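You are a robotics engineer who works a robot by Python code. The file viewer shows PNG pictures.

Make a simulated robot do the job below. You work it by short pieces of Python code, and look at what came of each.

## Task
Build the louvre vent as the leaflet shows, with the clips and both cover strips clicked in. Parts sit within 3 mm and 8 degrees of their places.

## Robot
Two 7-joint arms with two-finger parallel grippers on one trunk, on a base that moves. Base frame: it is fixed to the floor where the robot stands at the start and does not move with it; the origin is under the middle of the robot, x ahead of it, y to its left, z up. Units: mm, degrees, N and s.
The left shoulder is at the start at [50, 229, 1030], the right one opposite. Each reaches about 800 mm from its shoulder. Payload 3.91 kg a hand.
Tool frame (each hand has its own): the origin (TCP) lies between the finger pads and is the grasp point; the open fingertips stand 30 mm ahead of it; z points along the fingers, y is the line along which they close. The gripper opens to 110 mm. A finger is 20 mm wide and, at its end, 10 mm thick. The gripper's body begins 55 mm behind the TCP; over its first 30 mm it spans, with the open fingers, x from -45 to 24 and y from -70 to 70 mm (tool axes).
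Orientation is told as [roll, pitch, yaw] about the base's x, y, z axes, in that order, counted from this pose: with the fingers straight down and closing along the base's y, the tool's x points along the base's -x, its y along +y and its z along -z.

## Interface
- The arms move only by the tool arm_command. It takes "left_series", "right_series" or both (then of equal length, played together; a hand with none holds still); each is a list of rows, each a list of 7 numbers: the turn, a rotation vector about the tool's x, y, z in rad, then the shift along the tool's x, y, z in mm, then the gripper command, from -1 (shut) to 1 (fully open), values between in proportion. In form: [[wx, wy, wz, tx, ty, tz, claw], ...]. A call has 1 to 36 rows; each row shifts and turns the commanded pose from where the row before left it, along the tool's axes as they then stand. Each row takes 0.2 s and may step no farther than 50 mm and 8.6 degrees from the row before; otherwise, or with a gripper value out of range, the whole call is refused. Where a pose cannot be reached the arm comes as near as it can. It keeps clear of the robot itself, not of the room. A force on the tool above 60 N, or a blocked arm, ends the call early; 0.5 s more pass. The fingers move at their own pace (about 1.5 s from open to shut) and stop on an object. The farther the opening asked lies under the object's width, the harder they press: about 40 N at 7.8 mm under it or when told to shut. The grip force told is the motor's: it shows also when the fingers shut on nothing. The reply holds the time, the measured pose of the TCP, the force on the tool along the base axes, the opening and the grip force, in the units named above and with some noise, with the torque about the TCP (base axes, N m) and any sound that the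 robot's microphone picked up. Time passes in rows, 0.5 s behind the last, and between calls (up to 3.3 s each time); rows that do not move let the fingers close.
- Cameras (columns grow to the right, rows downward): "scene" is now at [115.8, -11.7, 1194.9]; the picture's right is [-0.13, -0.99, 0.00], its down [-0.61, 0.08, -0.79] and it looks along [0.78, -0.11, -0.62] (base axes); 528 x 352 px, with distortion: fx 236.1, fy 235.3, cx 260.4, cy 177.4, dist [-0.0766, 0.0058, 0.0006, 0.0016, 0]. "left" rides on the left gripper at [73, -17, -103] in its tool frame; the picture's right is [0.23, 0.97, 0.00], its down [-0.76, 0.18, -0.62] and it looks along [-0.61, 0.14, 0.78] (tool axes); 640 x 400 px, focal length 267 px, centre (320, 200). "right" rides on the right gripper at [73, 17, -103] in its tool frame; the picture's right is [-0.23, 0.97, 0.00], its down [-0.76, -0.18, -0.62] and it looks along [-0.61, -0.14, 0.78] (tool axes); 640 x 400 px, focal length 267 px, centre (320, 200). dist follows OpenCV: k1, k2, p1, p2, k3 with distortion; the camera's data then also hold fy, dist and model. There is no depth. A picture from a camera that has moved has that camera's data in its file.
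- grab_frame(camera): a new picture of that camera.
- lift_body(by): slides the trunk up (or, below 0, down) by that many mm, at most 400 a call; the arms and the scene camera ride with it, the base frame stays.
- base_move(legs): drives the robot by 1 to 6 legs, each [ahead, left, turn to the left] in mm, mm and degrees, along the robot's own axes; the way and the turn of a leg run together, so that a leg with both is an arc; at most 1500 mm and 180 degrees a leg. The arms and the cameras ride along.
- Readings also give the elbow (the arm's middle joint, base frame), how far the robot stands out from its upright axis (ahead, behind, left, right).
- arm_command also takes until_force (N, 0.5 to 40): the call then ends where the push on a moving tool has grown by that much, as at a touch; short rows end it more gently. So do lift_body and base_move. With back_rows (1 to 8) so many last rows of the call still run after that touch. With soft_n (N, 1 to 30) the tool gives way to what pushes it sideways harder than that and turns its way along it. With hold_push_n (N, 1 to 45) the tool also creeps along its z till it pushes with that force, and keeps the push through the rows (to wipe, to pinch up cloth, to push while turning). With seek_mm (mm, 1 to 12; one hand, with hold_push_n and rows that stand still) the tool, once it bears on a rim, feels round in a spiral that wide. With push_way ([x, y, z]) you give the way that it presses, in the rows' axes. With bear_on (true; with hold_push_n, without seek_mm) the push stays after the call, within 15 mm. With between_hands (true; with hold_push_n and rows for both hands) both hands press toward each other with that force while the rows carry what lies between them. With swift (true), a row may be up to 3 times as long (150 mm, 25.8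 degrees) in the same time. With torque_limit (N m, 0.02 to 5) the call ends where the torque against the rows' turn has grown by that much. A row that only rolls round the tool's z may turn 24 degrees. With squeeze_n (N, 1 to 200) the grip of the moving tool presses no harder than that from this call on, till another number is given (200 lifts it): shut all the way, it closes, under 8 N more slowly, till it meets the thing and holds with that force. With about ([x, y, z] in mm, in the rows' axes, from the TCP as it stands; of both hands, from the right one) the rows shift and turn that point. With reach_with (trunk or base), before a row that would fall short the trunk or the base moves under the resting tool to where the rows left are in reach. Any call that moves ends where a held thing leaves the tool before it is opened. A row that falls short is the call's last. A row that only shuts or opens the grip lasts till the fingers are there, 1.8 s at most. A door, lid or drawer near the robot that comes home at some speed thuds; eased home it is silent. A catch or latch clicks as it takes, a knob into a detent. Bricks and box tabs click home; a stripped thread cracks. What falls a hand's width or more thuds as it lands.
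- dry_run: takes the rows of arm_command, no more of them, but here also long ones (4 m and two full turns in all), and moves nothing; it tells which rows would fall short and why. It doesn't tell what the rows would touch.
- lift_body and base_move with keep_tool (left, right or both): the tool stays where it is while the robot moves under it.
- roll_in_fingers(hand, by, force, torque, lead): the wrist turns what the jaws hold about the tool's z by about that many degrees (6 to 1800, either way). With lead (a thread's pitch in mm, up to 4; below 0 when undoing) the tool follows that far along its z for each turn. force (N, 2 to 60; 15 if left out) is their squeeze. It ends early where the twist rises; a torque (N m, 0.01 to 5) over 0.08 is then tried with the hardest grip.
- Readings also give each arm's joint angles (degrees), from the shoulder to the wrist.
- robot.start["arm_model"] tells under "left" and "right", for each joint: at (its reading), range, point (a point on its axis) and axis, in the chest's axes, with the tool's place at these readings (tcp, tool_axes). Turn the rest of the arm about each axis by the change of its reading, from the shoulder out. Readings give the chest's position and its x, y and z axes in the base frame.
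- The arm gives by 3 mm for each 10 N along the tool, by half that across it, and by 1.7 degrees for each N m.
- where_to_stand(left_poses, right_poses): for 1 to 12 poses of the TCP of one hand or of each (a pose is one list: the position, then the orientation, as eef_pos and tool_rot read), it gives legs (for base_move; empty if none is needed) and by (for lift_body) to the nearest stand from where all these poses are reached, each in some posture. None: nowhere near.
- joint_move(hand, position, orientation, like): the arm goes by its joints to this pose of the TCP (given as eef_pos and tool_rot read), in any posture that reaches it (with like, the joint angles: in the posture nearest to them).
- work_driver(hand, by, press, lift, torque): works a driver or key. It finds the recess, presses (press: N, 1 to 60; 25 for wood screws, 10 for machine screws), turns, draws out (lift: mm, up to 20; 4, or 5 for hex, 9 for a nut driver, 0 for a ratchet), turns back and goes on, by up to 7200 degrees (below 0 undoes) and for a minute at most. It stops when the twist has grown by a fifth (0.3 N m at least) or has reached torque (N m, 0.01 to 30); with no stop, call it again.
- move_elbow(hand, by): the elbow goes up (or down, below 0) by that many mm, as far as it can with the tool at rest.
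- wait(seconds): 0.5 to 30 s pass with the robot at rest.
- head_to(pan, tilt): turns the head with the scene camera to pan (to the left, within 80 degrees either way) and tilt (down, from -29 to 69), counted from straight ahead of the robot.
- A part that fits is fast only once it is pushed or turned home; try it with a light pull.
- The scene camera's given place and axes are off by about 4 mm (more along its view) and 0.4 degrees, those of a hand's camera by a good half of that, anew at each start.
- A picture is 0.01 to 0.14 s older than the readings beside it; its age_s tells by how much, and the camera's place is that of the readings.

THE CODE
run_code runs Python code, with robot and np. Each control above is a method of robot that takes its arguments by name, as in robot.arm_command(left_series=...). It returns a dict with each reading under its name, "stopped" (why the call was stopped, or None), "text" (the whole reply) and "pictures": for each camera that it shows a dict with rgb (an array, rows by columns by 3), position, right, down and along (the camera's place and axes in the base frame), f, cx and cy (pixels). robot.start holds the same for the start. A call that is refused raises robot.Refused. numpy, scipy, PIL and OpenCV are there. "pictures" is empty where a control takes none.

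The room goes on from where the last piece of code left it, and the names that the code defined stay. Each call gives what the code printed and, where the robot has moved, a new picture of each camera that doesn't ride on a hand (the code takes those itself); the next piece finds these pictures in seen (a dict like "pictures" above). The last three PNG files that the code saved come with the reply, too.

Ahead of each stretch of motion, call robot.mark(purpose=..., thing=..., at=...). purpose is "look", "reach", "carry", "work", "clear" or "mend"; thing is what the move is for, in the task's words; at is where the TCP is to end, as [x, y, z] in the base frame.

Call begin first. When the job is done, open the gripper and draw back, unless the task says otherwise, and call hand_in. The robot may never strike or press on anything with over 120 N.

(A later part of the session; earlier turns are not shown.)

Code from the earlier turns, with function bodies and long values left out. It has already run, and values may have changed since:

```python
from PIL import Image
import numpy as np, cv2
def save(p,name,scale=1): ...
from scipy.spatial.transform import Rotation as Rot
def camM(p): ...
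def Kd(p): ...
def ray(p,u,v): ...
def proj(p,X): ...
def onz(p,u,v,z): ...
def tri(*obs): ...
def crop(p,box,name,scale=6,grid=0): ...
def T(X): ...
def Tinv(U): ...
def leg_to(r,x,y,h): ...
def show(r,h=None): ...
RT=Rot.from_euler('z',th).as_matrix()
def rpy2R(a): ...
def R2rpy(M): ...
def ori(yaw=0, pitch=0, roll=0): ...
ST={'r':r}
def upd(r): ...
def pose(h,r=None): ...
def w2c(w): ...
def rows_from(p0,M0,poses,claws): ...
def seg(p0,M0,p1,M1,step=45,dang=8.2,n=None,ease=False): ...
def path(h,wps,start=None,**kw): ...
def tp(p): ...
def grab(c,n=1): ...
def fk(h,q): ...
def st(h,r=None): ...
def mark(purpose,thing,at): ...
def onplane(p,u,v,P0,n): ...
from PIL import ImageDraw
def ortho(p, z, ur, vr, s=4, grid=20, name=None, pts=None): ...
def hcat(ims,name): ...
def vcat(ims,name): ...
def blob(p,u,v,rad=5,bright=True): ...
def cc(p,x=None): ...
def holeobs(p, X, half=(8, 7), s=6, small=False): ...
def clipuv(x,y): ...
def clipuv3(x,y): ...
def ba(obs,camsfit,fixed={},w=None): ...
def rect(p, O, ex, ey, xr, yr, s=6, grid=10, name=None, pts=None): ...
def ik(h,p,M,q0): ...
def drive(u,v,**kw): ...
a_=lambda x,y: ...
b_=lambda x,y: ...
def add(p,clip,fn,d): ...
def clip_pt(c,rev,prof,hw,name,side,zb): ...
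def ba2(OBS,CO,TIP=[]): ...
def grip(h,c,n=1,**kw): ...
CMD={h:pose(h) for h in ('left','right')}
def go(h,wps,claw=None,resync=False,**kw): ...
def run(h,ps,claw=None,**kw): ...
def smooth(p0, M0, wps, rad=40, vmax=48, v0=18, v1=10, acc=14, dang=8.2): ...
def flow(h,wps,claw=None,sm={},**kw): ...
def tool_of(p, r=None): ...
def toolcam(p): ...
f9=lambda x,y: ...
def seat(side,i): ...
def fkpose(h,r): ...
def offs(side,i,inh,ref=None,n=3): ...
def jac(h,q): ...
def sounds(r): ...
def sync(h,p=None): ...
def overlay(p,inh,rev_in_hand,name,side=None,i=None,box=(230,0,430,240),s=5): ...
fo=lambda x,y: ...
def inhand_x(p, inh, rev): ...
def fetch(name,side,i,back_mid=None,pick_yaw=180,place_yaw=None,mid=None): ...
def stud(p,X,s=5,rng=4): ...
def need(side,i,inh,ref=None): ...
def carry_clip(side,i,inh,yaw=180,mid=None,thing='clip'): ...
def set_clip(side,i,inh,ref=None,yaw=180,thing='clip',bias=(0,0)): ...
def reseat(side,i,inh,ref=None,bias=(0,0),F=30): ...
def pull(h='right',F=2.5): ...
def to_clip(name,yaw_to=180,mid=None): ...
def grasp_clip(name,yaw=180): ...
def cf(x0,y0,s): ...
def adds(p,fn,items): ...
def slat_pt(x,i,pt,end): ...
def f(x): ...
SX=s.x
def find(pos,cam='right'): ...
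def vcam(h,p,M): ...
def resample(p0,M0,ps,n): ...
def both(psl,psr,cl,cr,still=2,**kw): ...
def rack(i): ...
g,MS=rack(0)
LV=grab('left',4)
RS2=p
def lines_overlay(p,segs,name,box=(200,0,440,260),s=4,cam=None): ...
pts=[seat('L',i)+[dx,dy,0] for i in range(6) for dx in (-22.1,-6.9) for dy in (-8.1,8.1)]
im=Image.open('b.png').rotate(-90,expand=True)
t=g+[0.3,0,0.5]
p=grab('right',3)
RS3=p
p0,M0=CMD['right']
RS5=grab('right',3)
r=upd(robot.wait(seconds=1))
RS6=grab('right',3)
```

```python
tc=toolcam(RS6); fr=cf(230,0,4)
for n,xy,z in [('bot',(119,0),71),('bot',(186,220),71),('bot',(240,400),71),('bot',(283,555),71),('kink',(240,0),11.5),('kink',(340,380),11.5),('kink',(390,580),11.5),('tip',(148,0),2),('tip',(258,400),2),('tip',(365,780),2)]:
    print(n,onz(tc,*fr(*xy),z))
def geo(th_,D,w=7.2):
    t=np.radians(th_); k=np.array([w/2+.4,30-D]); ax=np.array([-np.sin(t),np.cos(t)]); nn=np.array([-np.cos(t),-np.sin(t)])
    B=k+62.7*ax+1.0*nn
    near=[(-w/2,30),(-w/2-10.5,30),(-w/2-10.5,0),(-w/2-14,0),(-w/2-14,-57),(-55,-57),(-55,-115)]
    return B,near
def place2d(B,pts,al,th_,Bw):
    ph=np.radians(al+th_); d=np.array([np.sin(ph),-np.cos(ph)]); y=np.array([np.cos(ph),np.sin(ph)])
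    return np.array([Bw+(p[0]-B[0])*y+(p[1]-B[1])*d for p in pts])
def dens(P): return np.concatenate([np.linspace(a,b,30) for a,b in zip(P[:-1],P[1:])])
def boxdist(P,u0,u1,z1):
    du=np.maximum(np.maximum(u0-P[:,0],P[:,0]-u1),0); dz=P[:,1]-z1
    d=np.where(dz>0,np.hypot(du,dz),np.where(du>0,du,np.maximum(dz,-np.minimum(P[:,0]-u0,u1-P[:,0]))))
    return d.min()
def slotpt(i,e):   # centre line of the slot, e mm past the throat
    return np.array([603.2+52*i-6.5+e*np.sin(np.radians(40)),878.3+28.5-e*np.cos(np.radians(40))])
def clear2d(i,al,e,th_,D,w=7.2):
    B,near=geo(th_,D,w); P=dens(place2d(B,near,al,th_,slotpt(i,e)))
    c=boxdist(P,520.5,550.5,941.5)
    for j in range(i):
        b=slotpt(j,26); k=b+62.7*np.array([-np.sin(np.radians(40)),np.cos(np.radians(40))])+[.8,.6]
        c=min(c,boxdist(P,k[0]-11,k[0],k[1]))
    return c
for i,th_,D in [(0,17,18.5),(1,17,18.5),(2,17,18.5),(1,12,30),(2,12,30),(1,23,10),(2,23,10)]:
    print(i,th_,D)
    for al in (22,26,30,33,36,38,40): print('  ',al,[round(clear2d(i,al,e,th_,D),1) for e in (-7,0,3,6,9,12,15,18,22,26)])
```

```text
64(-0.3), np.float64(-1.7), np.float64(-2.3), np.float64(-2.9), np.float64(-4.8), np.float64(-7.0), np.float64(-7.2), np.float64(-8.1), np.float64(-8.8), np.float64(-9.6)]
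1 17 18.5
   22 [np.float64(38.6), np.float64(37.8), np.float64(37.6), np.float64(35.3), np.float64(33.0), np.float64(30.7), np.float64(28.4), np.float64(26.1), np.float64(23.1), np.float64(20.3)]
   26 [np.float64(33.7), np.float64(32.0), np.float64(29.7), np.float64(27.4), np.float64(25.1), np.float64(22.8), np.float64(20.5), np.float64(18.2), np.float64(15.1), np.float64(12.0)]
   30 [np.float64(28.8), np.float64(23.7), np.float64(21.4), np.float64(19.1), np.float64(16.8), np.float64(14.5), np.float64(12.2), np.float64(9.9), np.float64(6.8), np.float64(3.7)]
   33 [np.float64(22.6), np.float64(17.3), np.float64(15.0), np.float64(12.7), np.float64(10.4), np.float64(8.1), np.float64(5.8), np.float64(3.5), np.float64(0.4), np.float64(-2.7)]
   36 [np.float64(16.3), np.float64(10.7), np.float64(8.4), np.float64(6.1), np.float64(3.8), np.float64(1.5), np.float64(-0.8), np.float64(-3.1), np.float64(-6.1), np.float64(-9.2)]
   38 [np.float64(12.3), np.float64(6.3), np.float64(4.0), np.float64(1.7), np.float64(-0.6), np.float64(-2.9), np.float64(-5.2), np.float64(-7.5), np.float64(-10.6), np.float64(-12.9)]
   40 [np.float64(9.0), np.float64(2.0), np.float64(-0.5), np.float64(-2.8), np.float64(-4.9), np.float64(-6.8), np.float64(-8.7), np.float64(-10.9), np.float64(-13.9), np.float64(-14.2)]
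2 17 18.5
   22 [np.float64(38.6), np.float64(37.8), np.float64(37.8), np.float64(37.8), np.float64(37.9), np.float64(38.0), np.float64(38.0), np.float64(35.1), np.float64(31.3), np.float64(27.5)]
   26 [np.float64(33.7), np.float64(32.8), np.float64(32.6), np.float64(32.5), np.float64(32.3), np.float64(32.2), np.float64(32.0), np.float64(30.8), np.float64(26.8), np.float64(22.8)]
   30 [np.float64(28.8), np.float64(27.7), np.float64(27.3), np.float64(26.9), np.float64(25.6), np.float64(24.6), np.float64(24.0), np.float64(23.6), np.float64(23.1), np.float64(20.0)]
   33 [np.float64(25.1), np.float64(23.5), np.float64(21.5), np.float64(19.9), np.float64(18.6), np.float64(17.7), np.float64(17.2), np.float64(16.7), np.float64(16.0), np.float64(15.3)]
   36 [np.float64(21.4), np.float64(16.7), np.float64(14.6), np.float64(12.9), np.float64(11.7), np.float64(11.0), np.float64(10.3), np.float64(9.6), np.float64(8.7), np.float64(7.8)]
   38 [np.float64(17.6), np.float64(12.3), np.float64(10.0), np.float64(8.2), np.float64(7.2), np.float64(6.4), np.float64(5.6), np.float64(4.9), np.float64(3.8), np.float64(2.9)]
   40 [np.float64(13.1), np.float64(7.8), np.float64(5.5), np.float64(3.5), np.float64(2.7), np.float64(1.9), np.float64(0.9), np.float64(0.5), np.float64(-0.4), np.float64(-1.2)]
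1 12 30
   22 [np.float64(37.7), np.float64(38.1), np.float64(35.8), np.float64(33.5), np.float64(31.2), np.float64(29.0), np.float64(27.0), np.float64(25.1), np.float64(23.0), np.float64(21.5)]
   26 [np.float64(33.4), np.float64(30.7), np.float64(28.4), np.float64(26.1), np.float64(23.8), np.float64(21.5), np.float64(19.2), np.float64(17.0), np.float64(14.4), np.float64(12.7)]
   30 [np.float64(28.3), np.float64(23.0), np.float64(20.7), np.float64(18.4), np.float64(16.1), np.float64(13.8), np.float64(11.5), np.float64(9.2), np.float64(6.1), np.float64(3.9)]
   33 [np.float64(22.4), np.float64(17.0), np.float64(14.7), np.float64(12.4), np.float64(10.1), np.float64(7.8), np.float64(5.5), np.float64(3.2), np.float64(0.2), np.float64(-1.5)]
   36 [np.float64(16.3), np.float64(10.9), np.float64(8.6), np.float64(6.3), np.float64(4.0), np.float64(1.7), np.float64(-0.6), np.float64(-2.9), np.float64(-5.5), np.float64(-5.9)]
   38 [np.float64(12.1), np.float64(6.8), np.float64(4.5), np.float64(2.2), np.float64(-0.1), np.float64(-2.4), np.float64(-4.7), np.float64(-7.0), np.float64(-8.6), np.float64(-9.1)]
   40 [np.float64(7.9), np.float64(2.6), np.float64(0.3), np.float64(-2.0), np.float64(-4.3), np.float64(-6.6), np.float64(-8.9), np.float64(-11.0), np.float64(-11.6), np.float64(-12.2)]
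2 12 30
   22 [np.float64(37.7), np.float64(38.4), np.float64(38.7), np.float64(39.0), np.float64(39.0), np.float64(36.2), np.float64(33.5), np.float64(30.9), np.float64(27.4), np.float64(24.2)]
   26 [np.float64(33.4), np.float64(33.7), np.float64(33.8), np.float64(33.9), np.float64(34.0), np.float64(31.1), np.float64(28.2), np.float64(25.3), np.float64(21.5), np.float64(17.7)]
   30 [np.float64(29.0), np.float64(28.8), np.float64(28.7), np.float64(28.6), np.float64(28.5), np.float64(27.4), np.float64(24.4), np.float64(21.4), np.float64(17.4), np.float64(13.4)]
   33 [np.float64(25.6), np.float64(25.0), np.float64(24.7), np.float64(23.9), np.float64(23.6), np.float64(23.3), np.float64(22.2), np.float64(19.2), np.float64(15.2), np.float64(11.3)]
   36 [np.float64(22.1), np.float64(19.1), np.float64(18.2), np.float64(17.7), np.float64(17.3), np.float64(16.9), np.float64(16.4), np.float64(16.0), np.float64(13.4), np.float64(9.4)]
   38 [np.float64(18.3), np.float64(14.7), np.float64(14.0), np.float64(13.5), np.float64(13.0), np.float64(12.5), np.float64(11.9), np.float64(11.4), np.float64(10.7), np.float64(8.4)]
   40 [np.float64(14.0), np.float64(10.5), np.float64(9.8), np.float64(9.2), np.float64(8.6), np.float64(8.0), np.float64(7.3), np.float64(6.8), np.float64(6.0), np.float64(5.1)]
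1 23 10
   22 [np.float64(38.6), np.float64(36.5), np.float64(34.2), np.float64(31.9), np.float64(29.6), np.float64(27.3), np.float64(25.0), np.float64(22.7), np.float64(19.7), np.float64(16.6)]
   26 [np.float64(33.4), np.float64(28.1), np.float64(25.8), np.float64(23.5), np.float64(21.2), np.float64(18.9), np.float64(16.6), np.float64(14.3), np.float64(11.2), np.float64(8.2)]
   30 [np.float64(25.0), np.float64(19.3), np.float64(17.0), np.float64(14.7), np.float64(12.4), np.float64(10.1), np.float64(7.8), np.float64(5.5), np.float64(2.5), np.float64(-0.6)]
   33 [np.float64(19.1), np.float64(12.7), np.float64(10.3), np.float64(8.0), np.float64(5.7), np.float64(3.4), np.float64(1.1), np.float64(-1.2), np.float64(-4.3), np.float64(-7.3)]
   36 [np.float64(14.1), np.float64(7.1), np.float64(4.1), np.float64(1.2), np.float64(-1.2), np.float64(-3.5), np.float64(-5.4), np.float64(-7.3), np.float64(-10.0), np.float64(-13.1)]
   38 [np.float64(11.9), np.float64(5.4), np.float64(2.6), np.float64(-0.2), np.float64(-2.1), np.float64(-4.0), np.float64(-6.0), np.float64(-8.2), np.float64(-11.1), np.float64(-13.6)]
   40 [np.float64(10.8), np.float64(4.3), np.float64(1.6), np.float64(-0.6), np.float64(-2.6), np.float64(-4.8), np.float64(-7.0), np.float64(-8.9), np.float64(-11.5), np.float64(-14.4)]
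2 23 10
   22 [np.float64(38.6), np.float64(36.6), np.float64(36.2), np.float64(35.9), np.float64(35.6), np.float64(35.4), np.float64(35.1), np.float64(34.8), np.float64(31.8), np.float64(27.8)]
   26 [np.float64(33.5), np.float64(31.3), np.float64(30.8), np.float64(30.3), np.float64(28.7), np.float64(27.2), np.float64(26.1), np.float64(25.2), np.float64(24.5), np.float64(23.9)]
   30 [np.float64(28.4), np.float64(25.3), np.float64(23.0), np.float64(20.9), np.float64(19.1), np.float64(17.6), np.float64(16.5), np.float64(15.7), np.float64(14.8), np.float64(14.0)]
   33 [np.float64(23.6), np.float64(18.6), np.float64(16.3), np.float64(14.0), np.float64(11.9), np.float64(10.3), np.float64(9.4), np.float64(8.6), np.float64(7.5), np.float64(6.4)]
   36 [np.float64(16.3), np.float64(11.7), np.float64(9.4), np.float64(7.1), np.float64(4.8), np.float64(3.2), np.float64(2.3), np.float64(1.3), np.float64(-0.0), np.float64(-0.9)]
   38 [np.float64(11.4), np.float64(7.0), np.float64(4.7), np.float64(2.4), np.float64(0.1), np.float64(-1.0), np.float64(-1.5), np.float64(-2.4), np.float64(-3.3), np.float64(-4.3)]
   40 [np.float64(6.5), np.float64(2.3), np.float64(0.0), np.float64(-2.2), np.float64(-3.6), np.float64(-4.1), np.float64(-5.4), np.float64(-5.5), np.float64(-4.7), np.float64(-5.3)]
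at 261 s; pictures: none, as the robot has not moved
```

```python
for n,xy,z in [('bot',(119,0),71),('bot',(186,220),71),('bot',(240,400),71),('bot',(283,555),71),('kink',(240,0),11.5),('kink',(340,380),11.5),('kink',(390,580),11.5),('tip',(148,0),2),('tip',(258,400),2),('tip',(365,780),2)]:
    print(n,onz(tc,*fr(*xy),z))
es=(-14,-7,0,3,6,9,12,15,18)
print(es)
for al in (18,22,24,26,28,30,32,34,36): print(al,np.array([clear2d(0,al,e,16,18.5) for e in es]).round(1))
```

```text
bot [ 76.57 -16.93  71.  ]
bot [ 50.65 -16.85  71.  ]
bot [ 24.58 -16.9   71.  ]
bot [ -2.48 -17.53  71.  ]
kink [73.56  4.1  11.5 ]
kink [41.54  4.77 11.5 ]
kink [18.47  4.97 11.5 ]
tip [75.27 -1.84  2.  ]
tip [44.33 -2.33  2.  ]
tip [-2.05 -2.77  2.  ]
(-14, -7, 0, 3, 6, 9, 12, 15, 18)
18 [17.6 18.3 19.  19.4 19.5 18.3 17.5 17.2 17.4]
22 [14.7 14.9 15.2 15.3 15.4 13.8 12.7 12.2 12.3]
24 [13.2 13.2 13.2 13.2 13.2 11.5 10.2  9.7  9.8]
26 [11.7 11.5 11.3 11.2 11.1  9.4  7.9  7.2  7.2]
28 [10.3  9.8  9.3  9.1  8.9  7.5  5.5  4.8  4.5]
30 [8.7 8.  7.3 7.  6.6 5.7 3.4 2.3 1.9]
32 [ 7.2  6.2  5.3  4.9  4.4  3.8  1.5  0.5 -0.5]
34 [ 5.7  4.5  3.3  2.8  2.3  1.7 -0.5 -1.5 -2.2]
36 [ 4.2  2.7  1.3  0.8  0.3 -0.2 -2.5 -3.6 -3.7]
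at 261 s; pictures: none, as the robot has not moved
```

```python
def oriS(phi): return ori(270-0.15,phi)
def bflow(Bt,wps,still=2,claw=None,sm={},**kw):
    p0,M0=CMD['right']
    ps=smooth(p0+M0@Bt,M0,wps,**sm); ps=[(b-M@Bt,M) for b,M in ps]
    # keep the TCP's own step under the limit
    out=[];q,N=p0,M0
    for b,M in ps:
        out+=seg(q,N,b,M,step=49,dang=8.5); q,N=b,M
    out+=[out[-1]]*still
    if kw.pop('dry',False): return robot.dry_run(right_series=rows_from(p0,M0,out,[-1]*len(out)))['text']
    return run('right',out,claw,**kw)
VC=-115.3
Bt=np.array([0,-16,71.]); TH=18
sync('right',RS6)
p0,M0=CMD['right']; B0=p0+M0@Bt; print(B0)
hb=slotpt(0,-62); print(hb)
wps=[(B0+[12,8,24],oriS(14),20),((548,-200,978),oriS(48),60),((hb[0]-6,VC,hb[1]+12),None,12),((hb[0],VC,hb[1]),oriS(48))]
print(bflow(Bt,wps,dry=True,sm=dict(dang=6)))
```

```text
[ 510.87 -558.9   952.53]
[556.85 954.29]
right hand would fall short: row 6, 7, 8, 9, 10 (row 6: joint 4 at its end (1 is at the shoulder); short by 18.0 mm and 2.0 degrees; another posture of the arm reaches the last pose; with reach_with the robot looks for a place from which the rows are in reach)
at 261 s; pictures: scene
```

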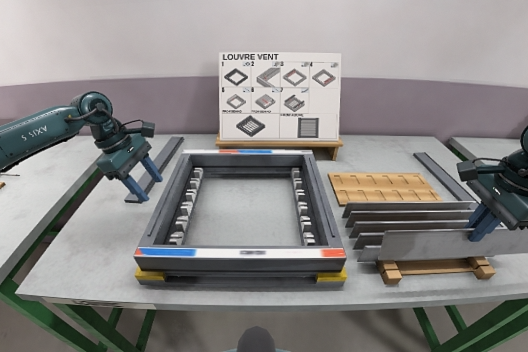

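```python
wps=[(B0+[14,8,26],oriS(8),20),((575,-380,982),oriS(26),80),((565,-170,976),oriS(46),40),((hb[0]-4,VC,hb[1]+12),None,12),((hb[0],VC,hb[1]),oriS(48))]
d=bflow(Bt,wps,dry=True,sm=dict(dang=6)); print(d)
if 'every row' in d:
    r=bflow(Bt,wps,sm=dict(dang=6,vmax=40)); st('right')
    PR=grab('right',3); PLf=grab('left',3); save(PR,'a.png',2); save(PLf,'b.png',2.2)
    q,M=tool_of(PR); print(q+M@Bt,pose('right')[0]+pose('right')[1]@Bt)
```

```text
every row is in reach
   err [ 4.46 -3.08  0.21] [-0.11  0.3   0.2 ]
right t 264.5 pos [ 519.25 -118.42 1013.9 ] rpy [ 47.7   0.  -89.9] F [ 0.82 -0.08 -1.4 ] tq [0.0, 0.06, 0.0] w 7.2 gf 40.4 q [102.4, 2.0, -105.0, 124.9, -127.8, 98.1, 34.8] stop None
    right joints allow a turn about the tool's z of: [150.0, -230.0]
[ 558.23 -118.03  952.93] [ 561.   -118.35  954.28]
at 265 s; pictures: scene, a.png, b.png
```

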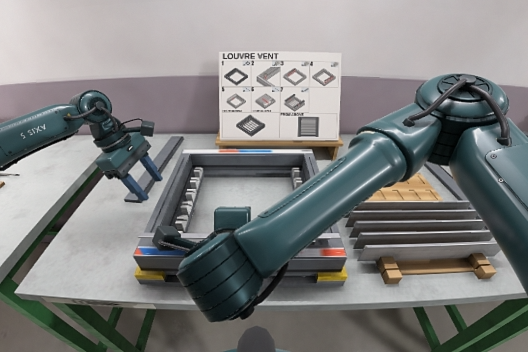

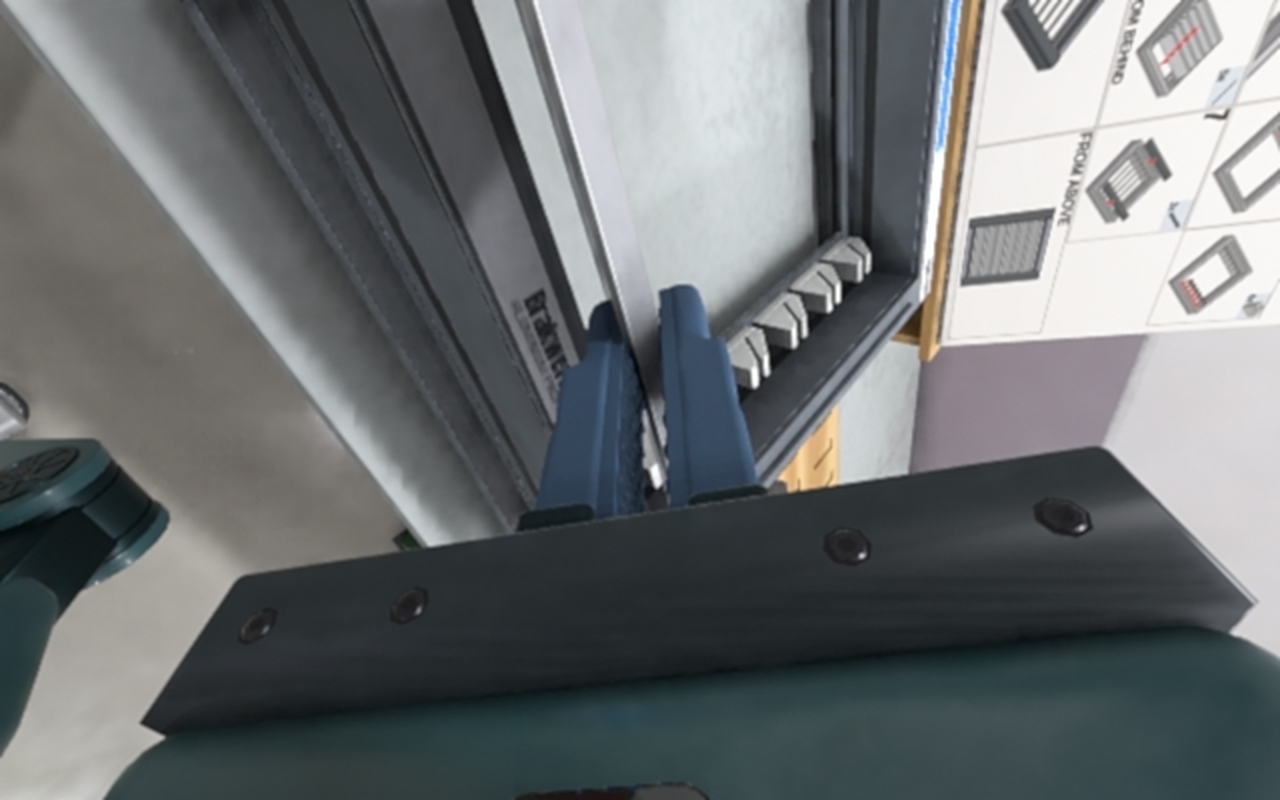

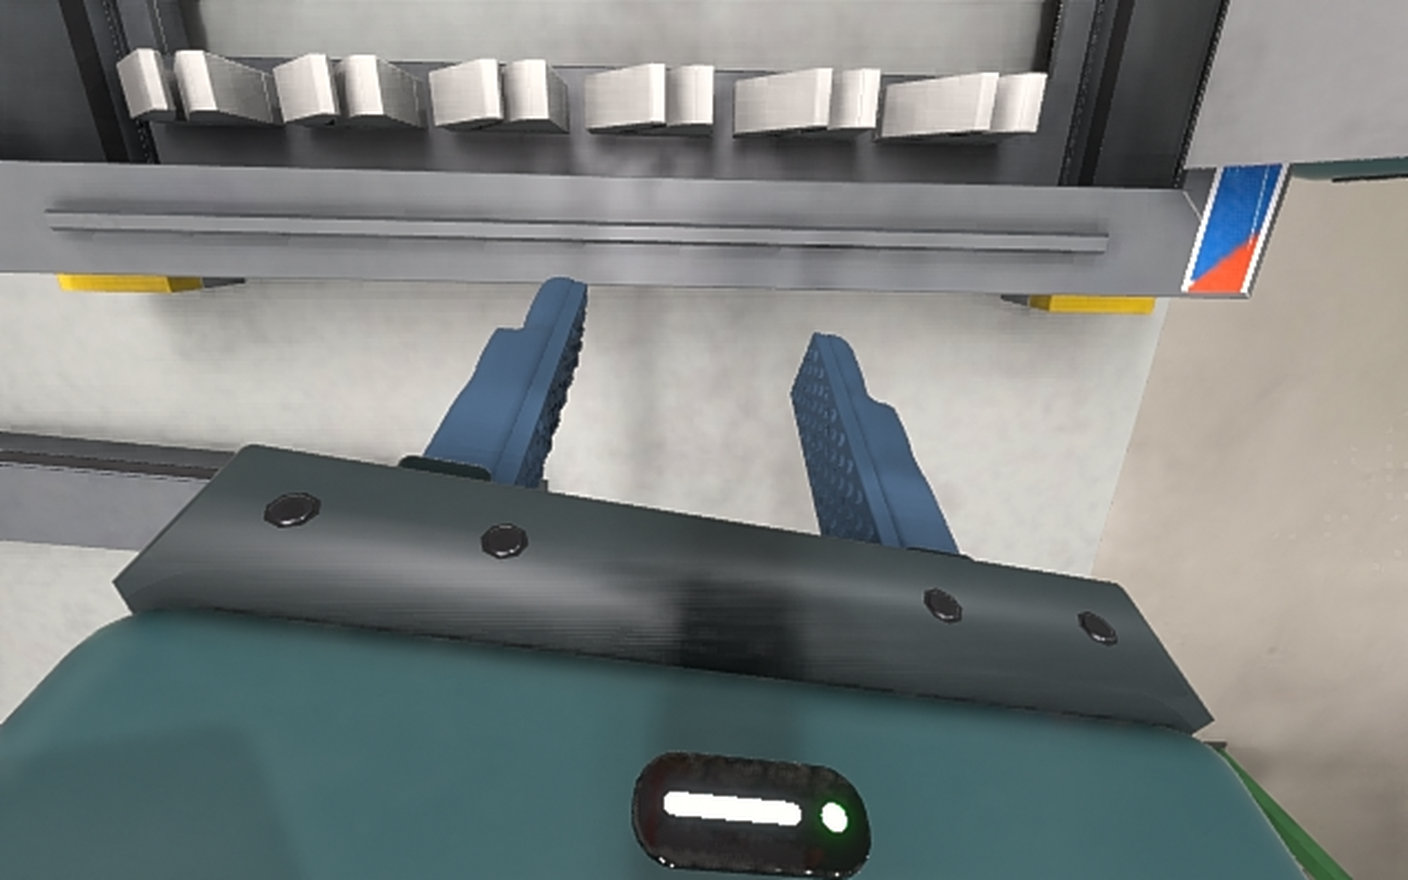

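```python
def samp(p,X):
    X=np.array(X,float); uv=proj(p,X.reshape(-1,3)).astype(np.float32)
    return cv2.remap(p['rgb'].astype(np.float32).mean(2),uv[None,:,0],uv[None,:,1],cv2.INTER_CUBIC,borderMode=cv2.BORDER_REPLICATE).reshape(X.shape[:-1])
def wallv(u): return 64.7-0.0026*(u-720)
def regL(p,free=range(6)):
    c=cc(p); us=[];vs=[]
    v=np.arange(58,74,.1)
    for u in np.arange(580,870,20.):
        g=np.mean([samp(c,np.stack([np.full_like(v,u+d),v,np.full_like(v,941.5)],1)) for d in (-4,-2,0,2,4)],0)
        gr=np.gradient(g); us.append(u); vs.append(v[gr.argmax()]-wallv(u))
    us=np.array(us);vs=np.array(vs); m=np.ones(len(us),bool)
    for it in range(3):
        k=np.polyfit(us[m]-720,vs[m],1); e=vs-np.polyval(k,us-720); m=abs(e)<max(.4,1.5*e[m].std())
    Rz=Rot.from_euler('z',-k[0]).as_matrix(); O=np.array([720,64.7,0])
    c['position']=Rz@(c['position']-O-[0,k[1],0])+O
    for a in ('right','down','along'): c[a]=Rz@c[a]
    # rib ends give u
    x=np.arange(-9,9,.1); du=[]
    for i in free:
        s_=seat('L',i); g=np.mean([samp(c,np.stack([s_[0]-6.9+x,np.full_like(x,s_[1]+d),np.full_like(x,913.3)],1)) for d in (-5,-2,2,5)],0)
        gr=np.gradient(g); w=(x>-1.5)&(x<6.5); du.append(x[w][gr[w].argmax()])
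    d=np.median(du)-0.6 if len(du) else REG['du']; REG['du']=d
    c['position']=c['position']-[d,0,0]
    print('   regL dv',round(k[1],2),'rot',round(np.degrees(k[0]),2),'du',np.round(du,1)); return c
REG={}
cL=regL(PLf)
crop(PLf,(500,0,640,110),'a.png',9,10)
q,M=tool_of(PR)
segs=[((550.5,64,941.5),(549.6,-295,941.5),'red'),((520.5,64,941.5),(519.6,-295,941.5),'red'),(q+M@(Bt+[178,-1,0]),q+M@(Bt+[-178,-1,0]),'cyan'),((890.5,64,941.5),(889.6,-295,941.5),'red')]
for i in range(6):
    a,b=slotpt(i,-8),slotpt(i,26); segs.append(((a[0]-.4,-260.5,a[1]),(b[0]-.4,-260.5,b[1]),'lime'))
lines_overlay(PR,segs,'b.png',box=(160,0,480,250),s=4.5)
```

```text
regL dv 2.67 rot 0.02 du [2.1 2.1 2.1 2.2 2.1 2.1]
at 265 s; pictures: a.png, b.png
```

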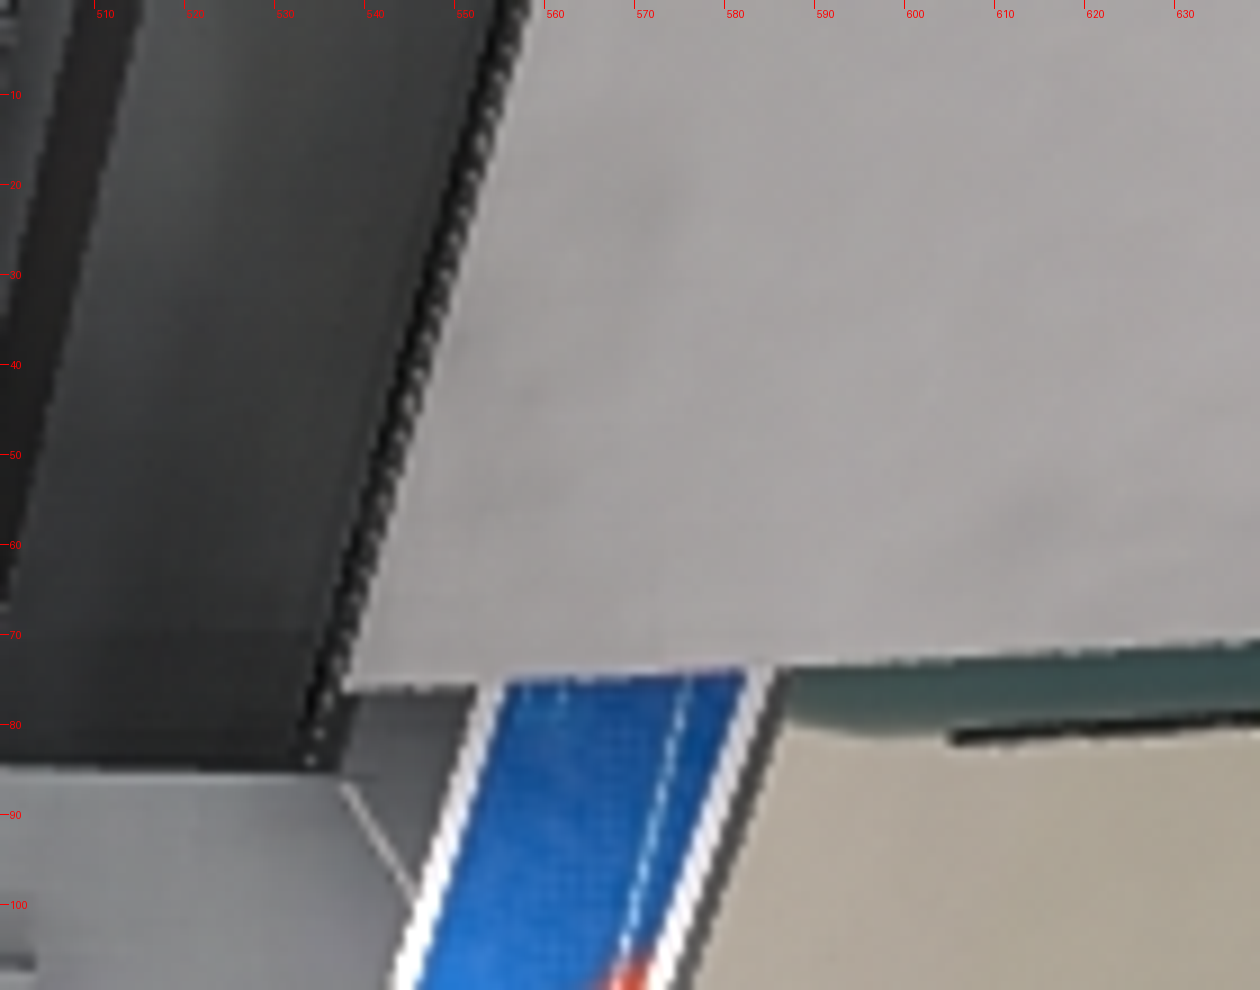

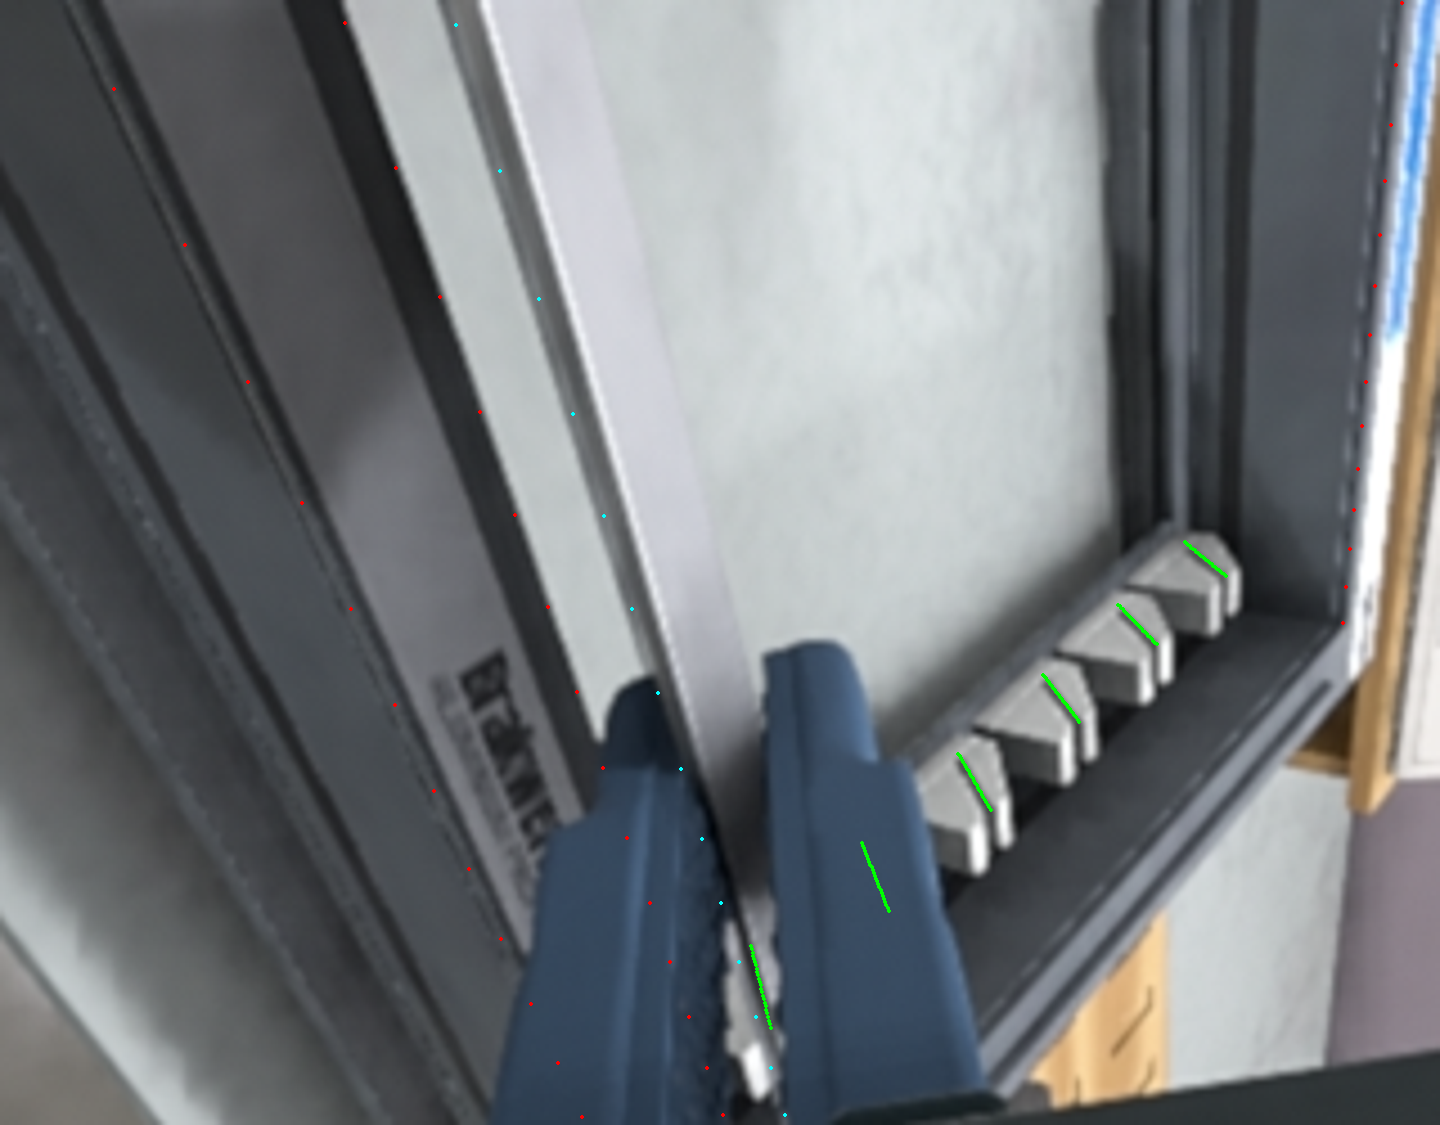

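```python
fa=cf(500,0,9)
for z in (952,953.5,955): print(z,onz(cL,*fa(340,690),z),onz(cL,*fa(531,0),z))
print(wallv(560),cL['position'])
def inhand_bottom(p,zb):
    tc=toolcam(p); y=np.arange(-26,-10,.1); out=[]
    for x in (68,55,42,29,16):
        g=np.mean([samp(tc,np.stack([np.full_like(y,x+d),y,np.full_like(y,zb)],1)) for d in (-4,-2,0,2,4)],0)
        gr=-np.gradient(g); out.append(y[gr.argmax()])
    return np.array(out)
print(inhand_bottom(PR,71))
```

```text
952 [559.14  60.43 952.  ] [559.07  22.59 952.  ]
953.5 [560.27  60.57 953.5 ] [560.2   23.06 953.5 ]
955 [561.4   60.72 955.  ] [561.33  23.53 955.  ]
65.116 [ 689.03   76.79 1124.26]
[-18.2 -18.2 -18.2 -18.3 -18.1]
at 265 s; pictures: none, as the robot has not moved
```

```python
AX=np.array([np.sin(np.radians(40)),0,-np.cos(np.radians(40))]); NX=np.array([np.cos(np.radians(40)),0,np.sin(np.radians(40))])
def slat_state(i,Bt,al,free=None,show=True):
    pr=grab('right',2); pl=grab('left',2); q,M=tool_of(pr); qe,Me=pose('right')
    Bp=q+M@Bt; Be=qe+Me@Bt; B=(Bp+Be)/2
    c=regL(pl,free=range(i+1,6) if free is None else free)
    # left end: the slat's end edge, found along lines across it
    a=np.radians(al); up=np.array([-np.sin(a),0,np.cos(a)]); nb=np.array([np.cos(a),0,np.sin(a)])
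    v=np.arange(54,70,.1); ends=[]
    for s_ in (4,8,12):
        P0=B+nb+up*s_
        g=np.mean([samp(c,np.stack([np.full_like(v,P0[0]+d*up[0]),v,np.full_like(v,P0[2]+d*up[2])],1)) for d in (-1.5,0,1.5)],0)
        gr=-np.gradient(g); ends.append(v[gr.argmax()])
    vend=np.median(ends)
    t=np.arange(-8,8,.1); g=np.mean([samp(c,(B+nb)*[1,0,1]+[0,vv,0]+t[:,None]*NX) for vv in (52,54,56)],0)
    gr=-np.gradient(g); tl=t[gr.argmax()]
    s0=np.array([slotpt(i,0)[0],0,slotpt(i,0)[1]])
    f=lambda X:((X-s0)@AX,(X-s0)@NX)
    print('   e,n pic %.1f %.1f eef %.1f %.1f'%(f(Bp)+f(Be)),' left n %.1f (grad %.0f)'%(f(B)[1]+tl,gr.max()*10),' gap %.1f'%(wallv(B[0])-vend),np.round(ends,1),' v',round(Bp[1],1),round(Be[1],1),'F',RT.T@np.array(ST['r']['right_force']),'w',ST['r']['right_width'])
    if show:
        u0=int(proj(c,[B[0],50,B[2]])[0][0]); u0=int(np.clip(u0,90,550))
        a_=lines_overlay(pl,[((B+nb)*[1,0,1]+[0,20,0],(B+nb)*[1,0,1]+[0,vend,0],'red')],None,box=(u0-90,0,u0+90,120),s=5,cam=c)
        b_=Image.fromarray(pr['rgb']).crop((200,0,440,250)).resize((576,600),Image.BICUBIC)
        hcat([a_,b_],'a.png')
    return dict(e=f(B)[0],n=f(B)[1],nl=f(B)[1]+tl,gap=wallv(B[0])-vend,pr=pr,pl=pl,B=B)
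def nudge(de,dn,dv,n=3,still=1,first=None,**kw):
    p0,M0=CMD['right']
    ps=[(p0+AX*de*k/n+(NX*dn+[0,dv,0])*min(1,k/(first or n)),M0) for k in range(1,n+1)]
    return run('right',ps+[ps[-1]]*still,**kw)
Bt=np.array([0,-17.2,70.7])
r=nudge(9,0.9,1.8,n=2,still=2)
s_=slat_state(0,Bt,29.5)
```

```text
err [ 0.66 -2.43 -0.58] [-0.21 -0.1   0.1 ]
   regL dv 2.68 rot 0.02 du [1.9 2.  2.  2.2 2.3]
   e,n pic -52.6 -0.5 eef -52.3 -0.1  left n 5.9 (grad 63)  gap 2.6 [62.5 62.5 62.4]  v -115.4 -116.1 F [-0.15  0.48 -1.1 ] w 7.2
at 265 s; pictures: scene, a.png
```

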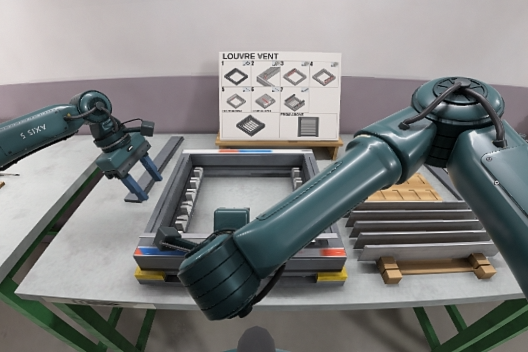

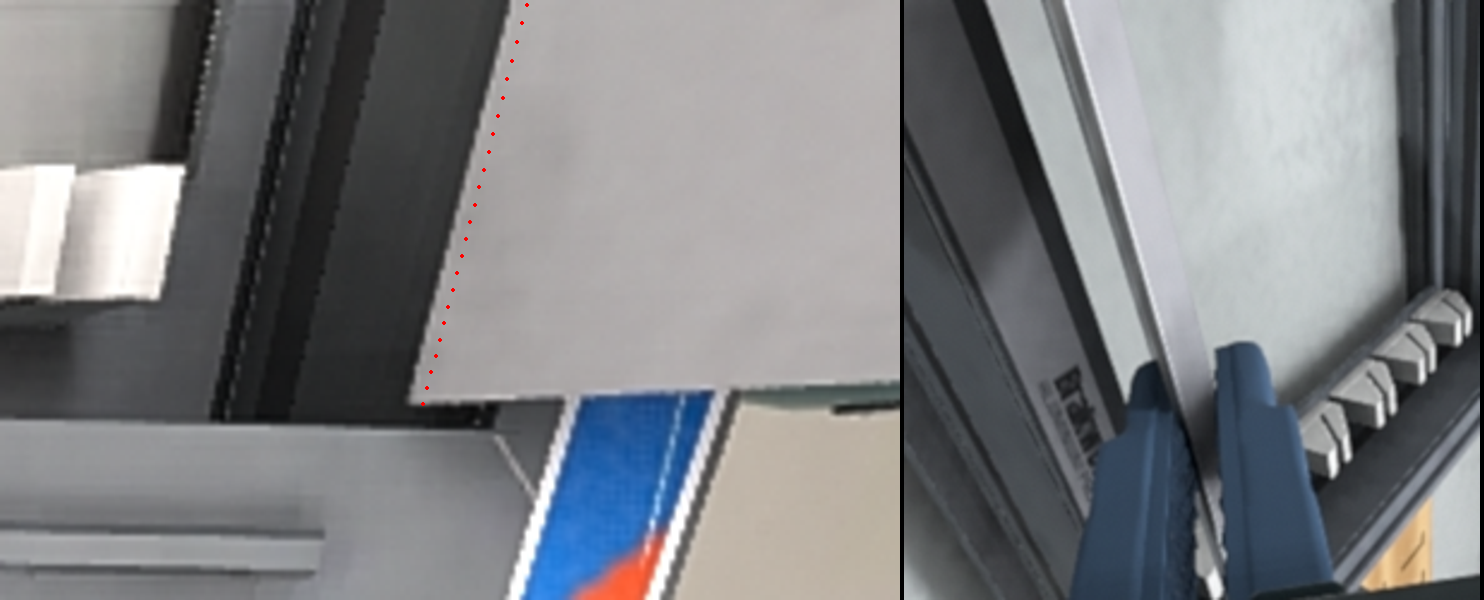

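```python
r=nudge(36,0.2,0.5,n=6,first=1,still=1,until_force=3); st('right')
s_=slat_state(0,Bt,29.5)
```

```text
err [ 0.96 -3.12  0.07] [-0.21 -0.1   0.1 ]
right t 267.2 pos [ 545.52 -116.16  980.  ] rpy [ 48.1  -0.1 -90. ] F [ 0.4  -0.36 -2.3 ] tq [0.0, 0.06, 0.0] w 7.2 gf 40.0 q [99.4, 2.2, -110.4, 119.8, -133.7, 93.1, 33.4] stop None
    right joints allow a turn about the tool's z of: [170.0, -170.0]
   regL dv 2.65 rot 0.02 du [2.  2.2 2.2 2.2 2.1]
   e,n pic -17.1 1.4 eef -16.6 0.8  left n 3.3 (grad 51)  gap 2.1 [62.7 62.9 62.9]  v -116.0 -116.3 F [ 0.4  -0.36 -2.3 ] w 7.2
at 267 s; pictures: scene, a.png
```

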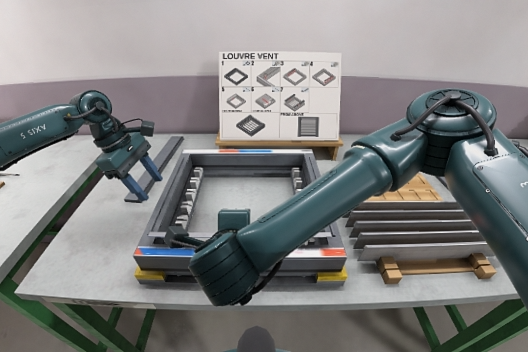

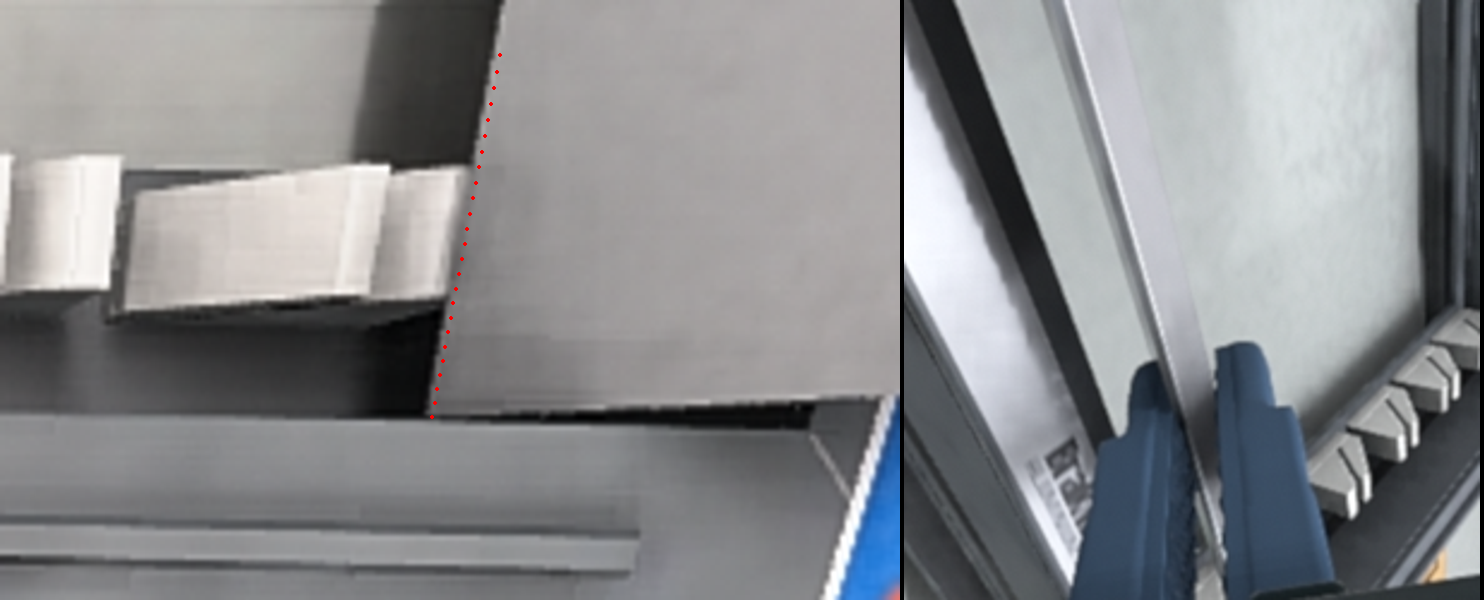

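```python
mark('work','slat',CMD['right'][0]+AX*25)
r=nudge(25,-1.3,0,n=11,first=3,still=0,until_force=3); st('right')
s_=slat_state(0,Bt,29.5)
```

```text
right t 269.1 pos [ 550.71 -114.07  971.1 ] rpy [ 48.1  -0.1 -90.1] F [ 0.93 -0.97 -0.9 ] tq [-0.03, -0.01, -0.07] w 7.2 gf 40.2 q [98.4, 1.8, -111.5, 118.1, -134.9, 92.1, 33.3] stop stopped in row 7 (right hand): the force on the tool changed by as much as was asked; the commanded pose now lies on the row's line, as far along as the tool got
    right joints allow a turn about the tool's z of: [170.0, -160.0]
    stopped in row 7 (right hand): the force on the tool changed by as much as was asked; the commanded pose now lies on the row's line, as far along as the tool got
   regL dv 2.64 rot -0.01 du [2.  1.9 2.2 2.1 2.3]
   e,n pic -7.0 -1.5 eef -6.4 -1.0  left n 3.3 (grad 52)  gap 5.3 [59.7 59.6 64.6]  v -113.8 -114.3 F [ 0.93 -0.97 -0.9 ] w 7.2
at 269 s; pictures: scene, a.png
```

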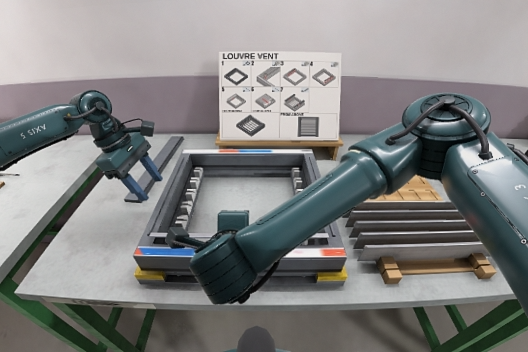

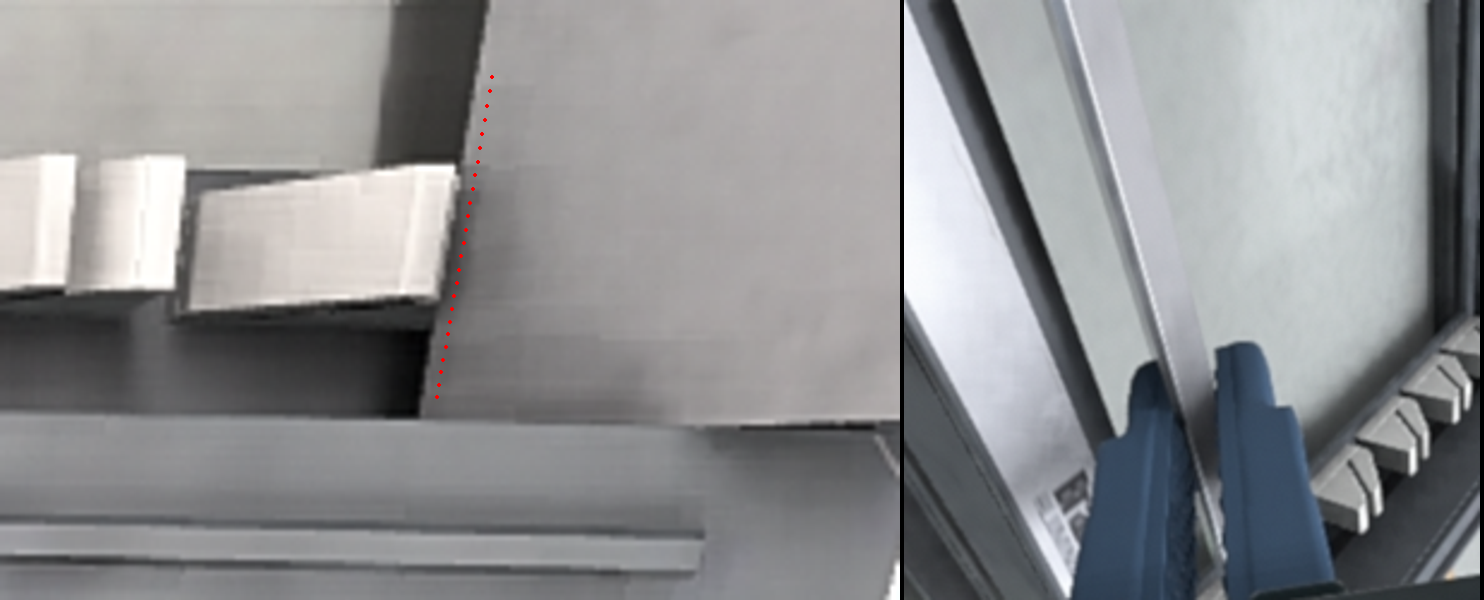

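```python
r=nudge(13,1.0,-1.4,n=7,first=2,still=0,until_force=3.5); st('right')
s_=slat_state(0,Bt,29.5)
```

```text
right t 271.1 pos [ 557.82 -115.85  962.9 ] rpy [ 48.1   0.  -90.1] F [-0.87 -0.65 -3.1 ] tq [0.04, 0.05, -0.08] w 7.2 gf 40.0 q [97.8, 2.4, -112.5, 117.3, -136.0, 90.8, 32.8] stop stopped in row 7 (right hand): the force on the tool changed by as much as was asked; the commanded pose now lies on the row's line, as far along as the tool got
    right joints allow a turn about the tool's z of: [170.0, -160.0]
    stopped in row 7 (right hand): the force on the tool changed by as much as was asked; the commanded pose now lies on the row's line, as far along as the tool got
   regL dv 2.65 rot 0.03 du [1.9 1.9 2.1 2.1 2.3]
   e,n pic 4.3 -0.9 eef 4.5 -0.8  left n 0.3 (grad 41)  gap 2.8 [63.5 62.1 62.2]  v -114.7 -115.9 F [-0.87 -0.65 -3.1 ] w 7.2
at 271 s; pictures: scene, a.png
```

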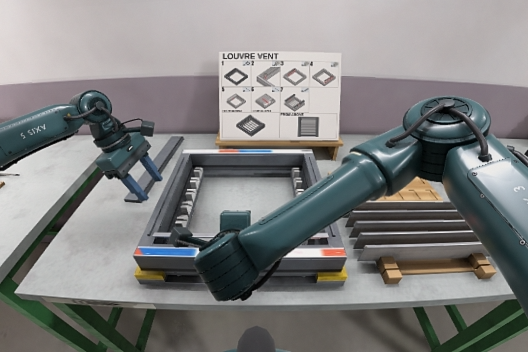

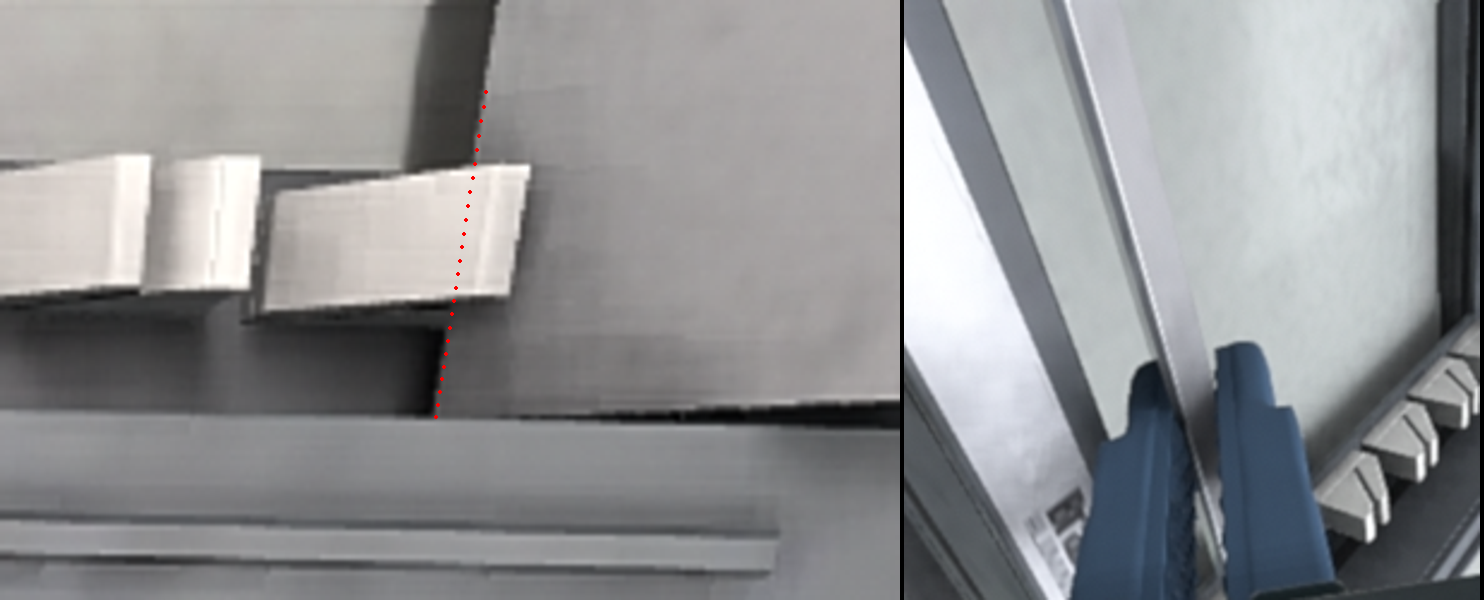

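```python
for al in (29,31,32,33,34): print(al,np.array([clear2d(0,al,e,19.3,18.5) for e in (4,6,8,10,12)]).round(1))
def lean(Bt,dal,de,dn=0,dv=0,n=5,**kw):
    p0,M0=CMD['right']; B=p0+M0@Bt; ps=[]
    for k in range(1,n+1):
        M=Rot.from_euler('y',-dal*min(1,1.5*k/n),degrees=True).as_matrix()@M0
        ps.append((B+(AX*de+NX*dn+[0,dv,0])*k/n-M@Bt,M))
    return run('right',ps,**kw)
r=lean(Bt,3,5,0,0,n=5,until_force=4); st('right')
s_=slat_state(0,Bt,32)
```

```text
29 [7.8 7.5 6.  4.5 3.3]
31 [5.7 5.3 4.2 2.6 1.1]
32 [4.6 4.2 3.2 1.7 0.1]
33 [ 3.5  3.1  2.2  0.7 -0.8]
34 [ 2.5  2.   1.3 -0.3 -1.8]
right t 272.2 pos [ 557.99 -117.18  962.3 ] rpy [ 49.    0.  -90.1] F [-1.74  0.19 -2.8 ] tq [0.04, 0.17, -0.04] w 7.2 gf 39.8 q [97.5, 1.9, -113.1, 117.4, -137.2, 91.4, 33.7] stop stopped in row 3 (right hand): the force on the tool changed by as much as was asked; the commanded pose now lies on the row's line, as far along as the tool got
    right joints allow a turn about the tool's z of: [160.0, -150.0]
    stopped in row 3 (right hand): the force on the tool changed by as much as was asked; the commanded pose now lies on the row's line, as far along as the tool got
   regL dv 2.66 rot 0.03 du [1.9 2.1 2.1 2.2 2.3]
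   e,n pic 4.2 -1.8 eef 5.1 0.1  left n 1.8 (grad 42)  gap 1.5 [63.5 63.7 62.2]  v -116.3 -117.3 F [-1.74  0.19 -2.8 ] w 7.2
at 272 s; pictures: scene, a.png
```

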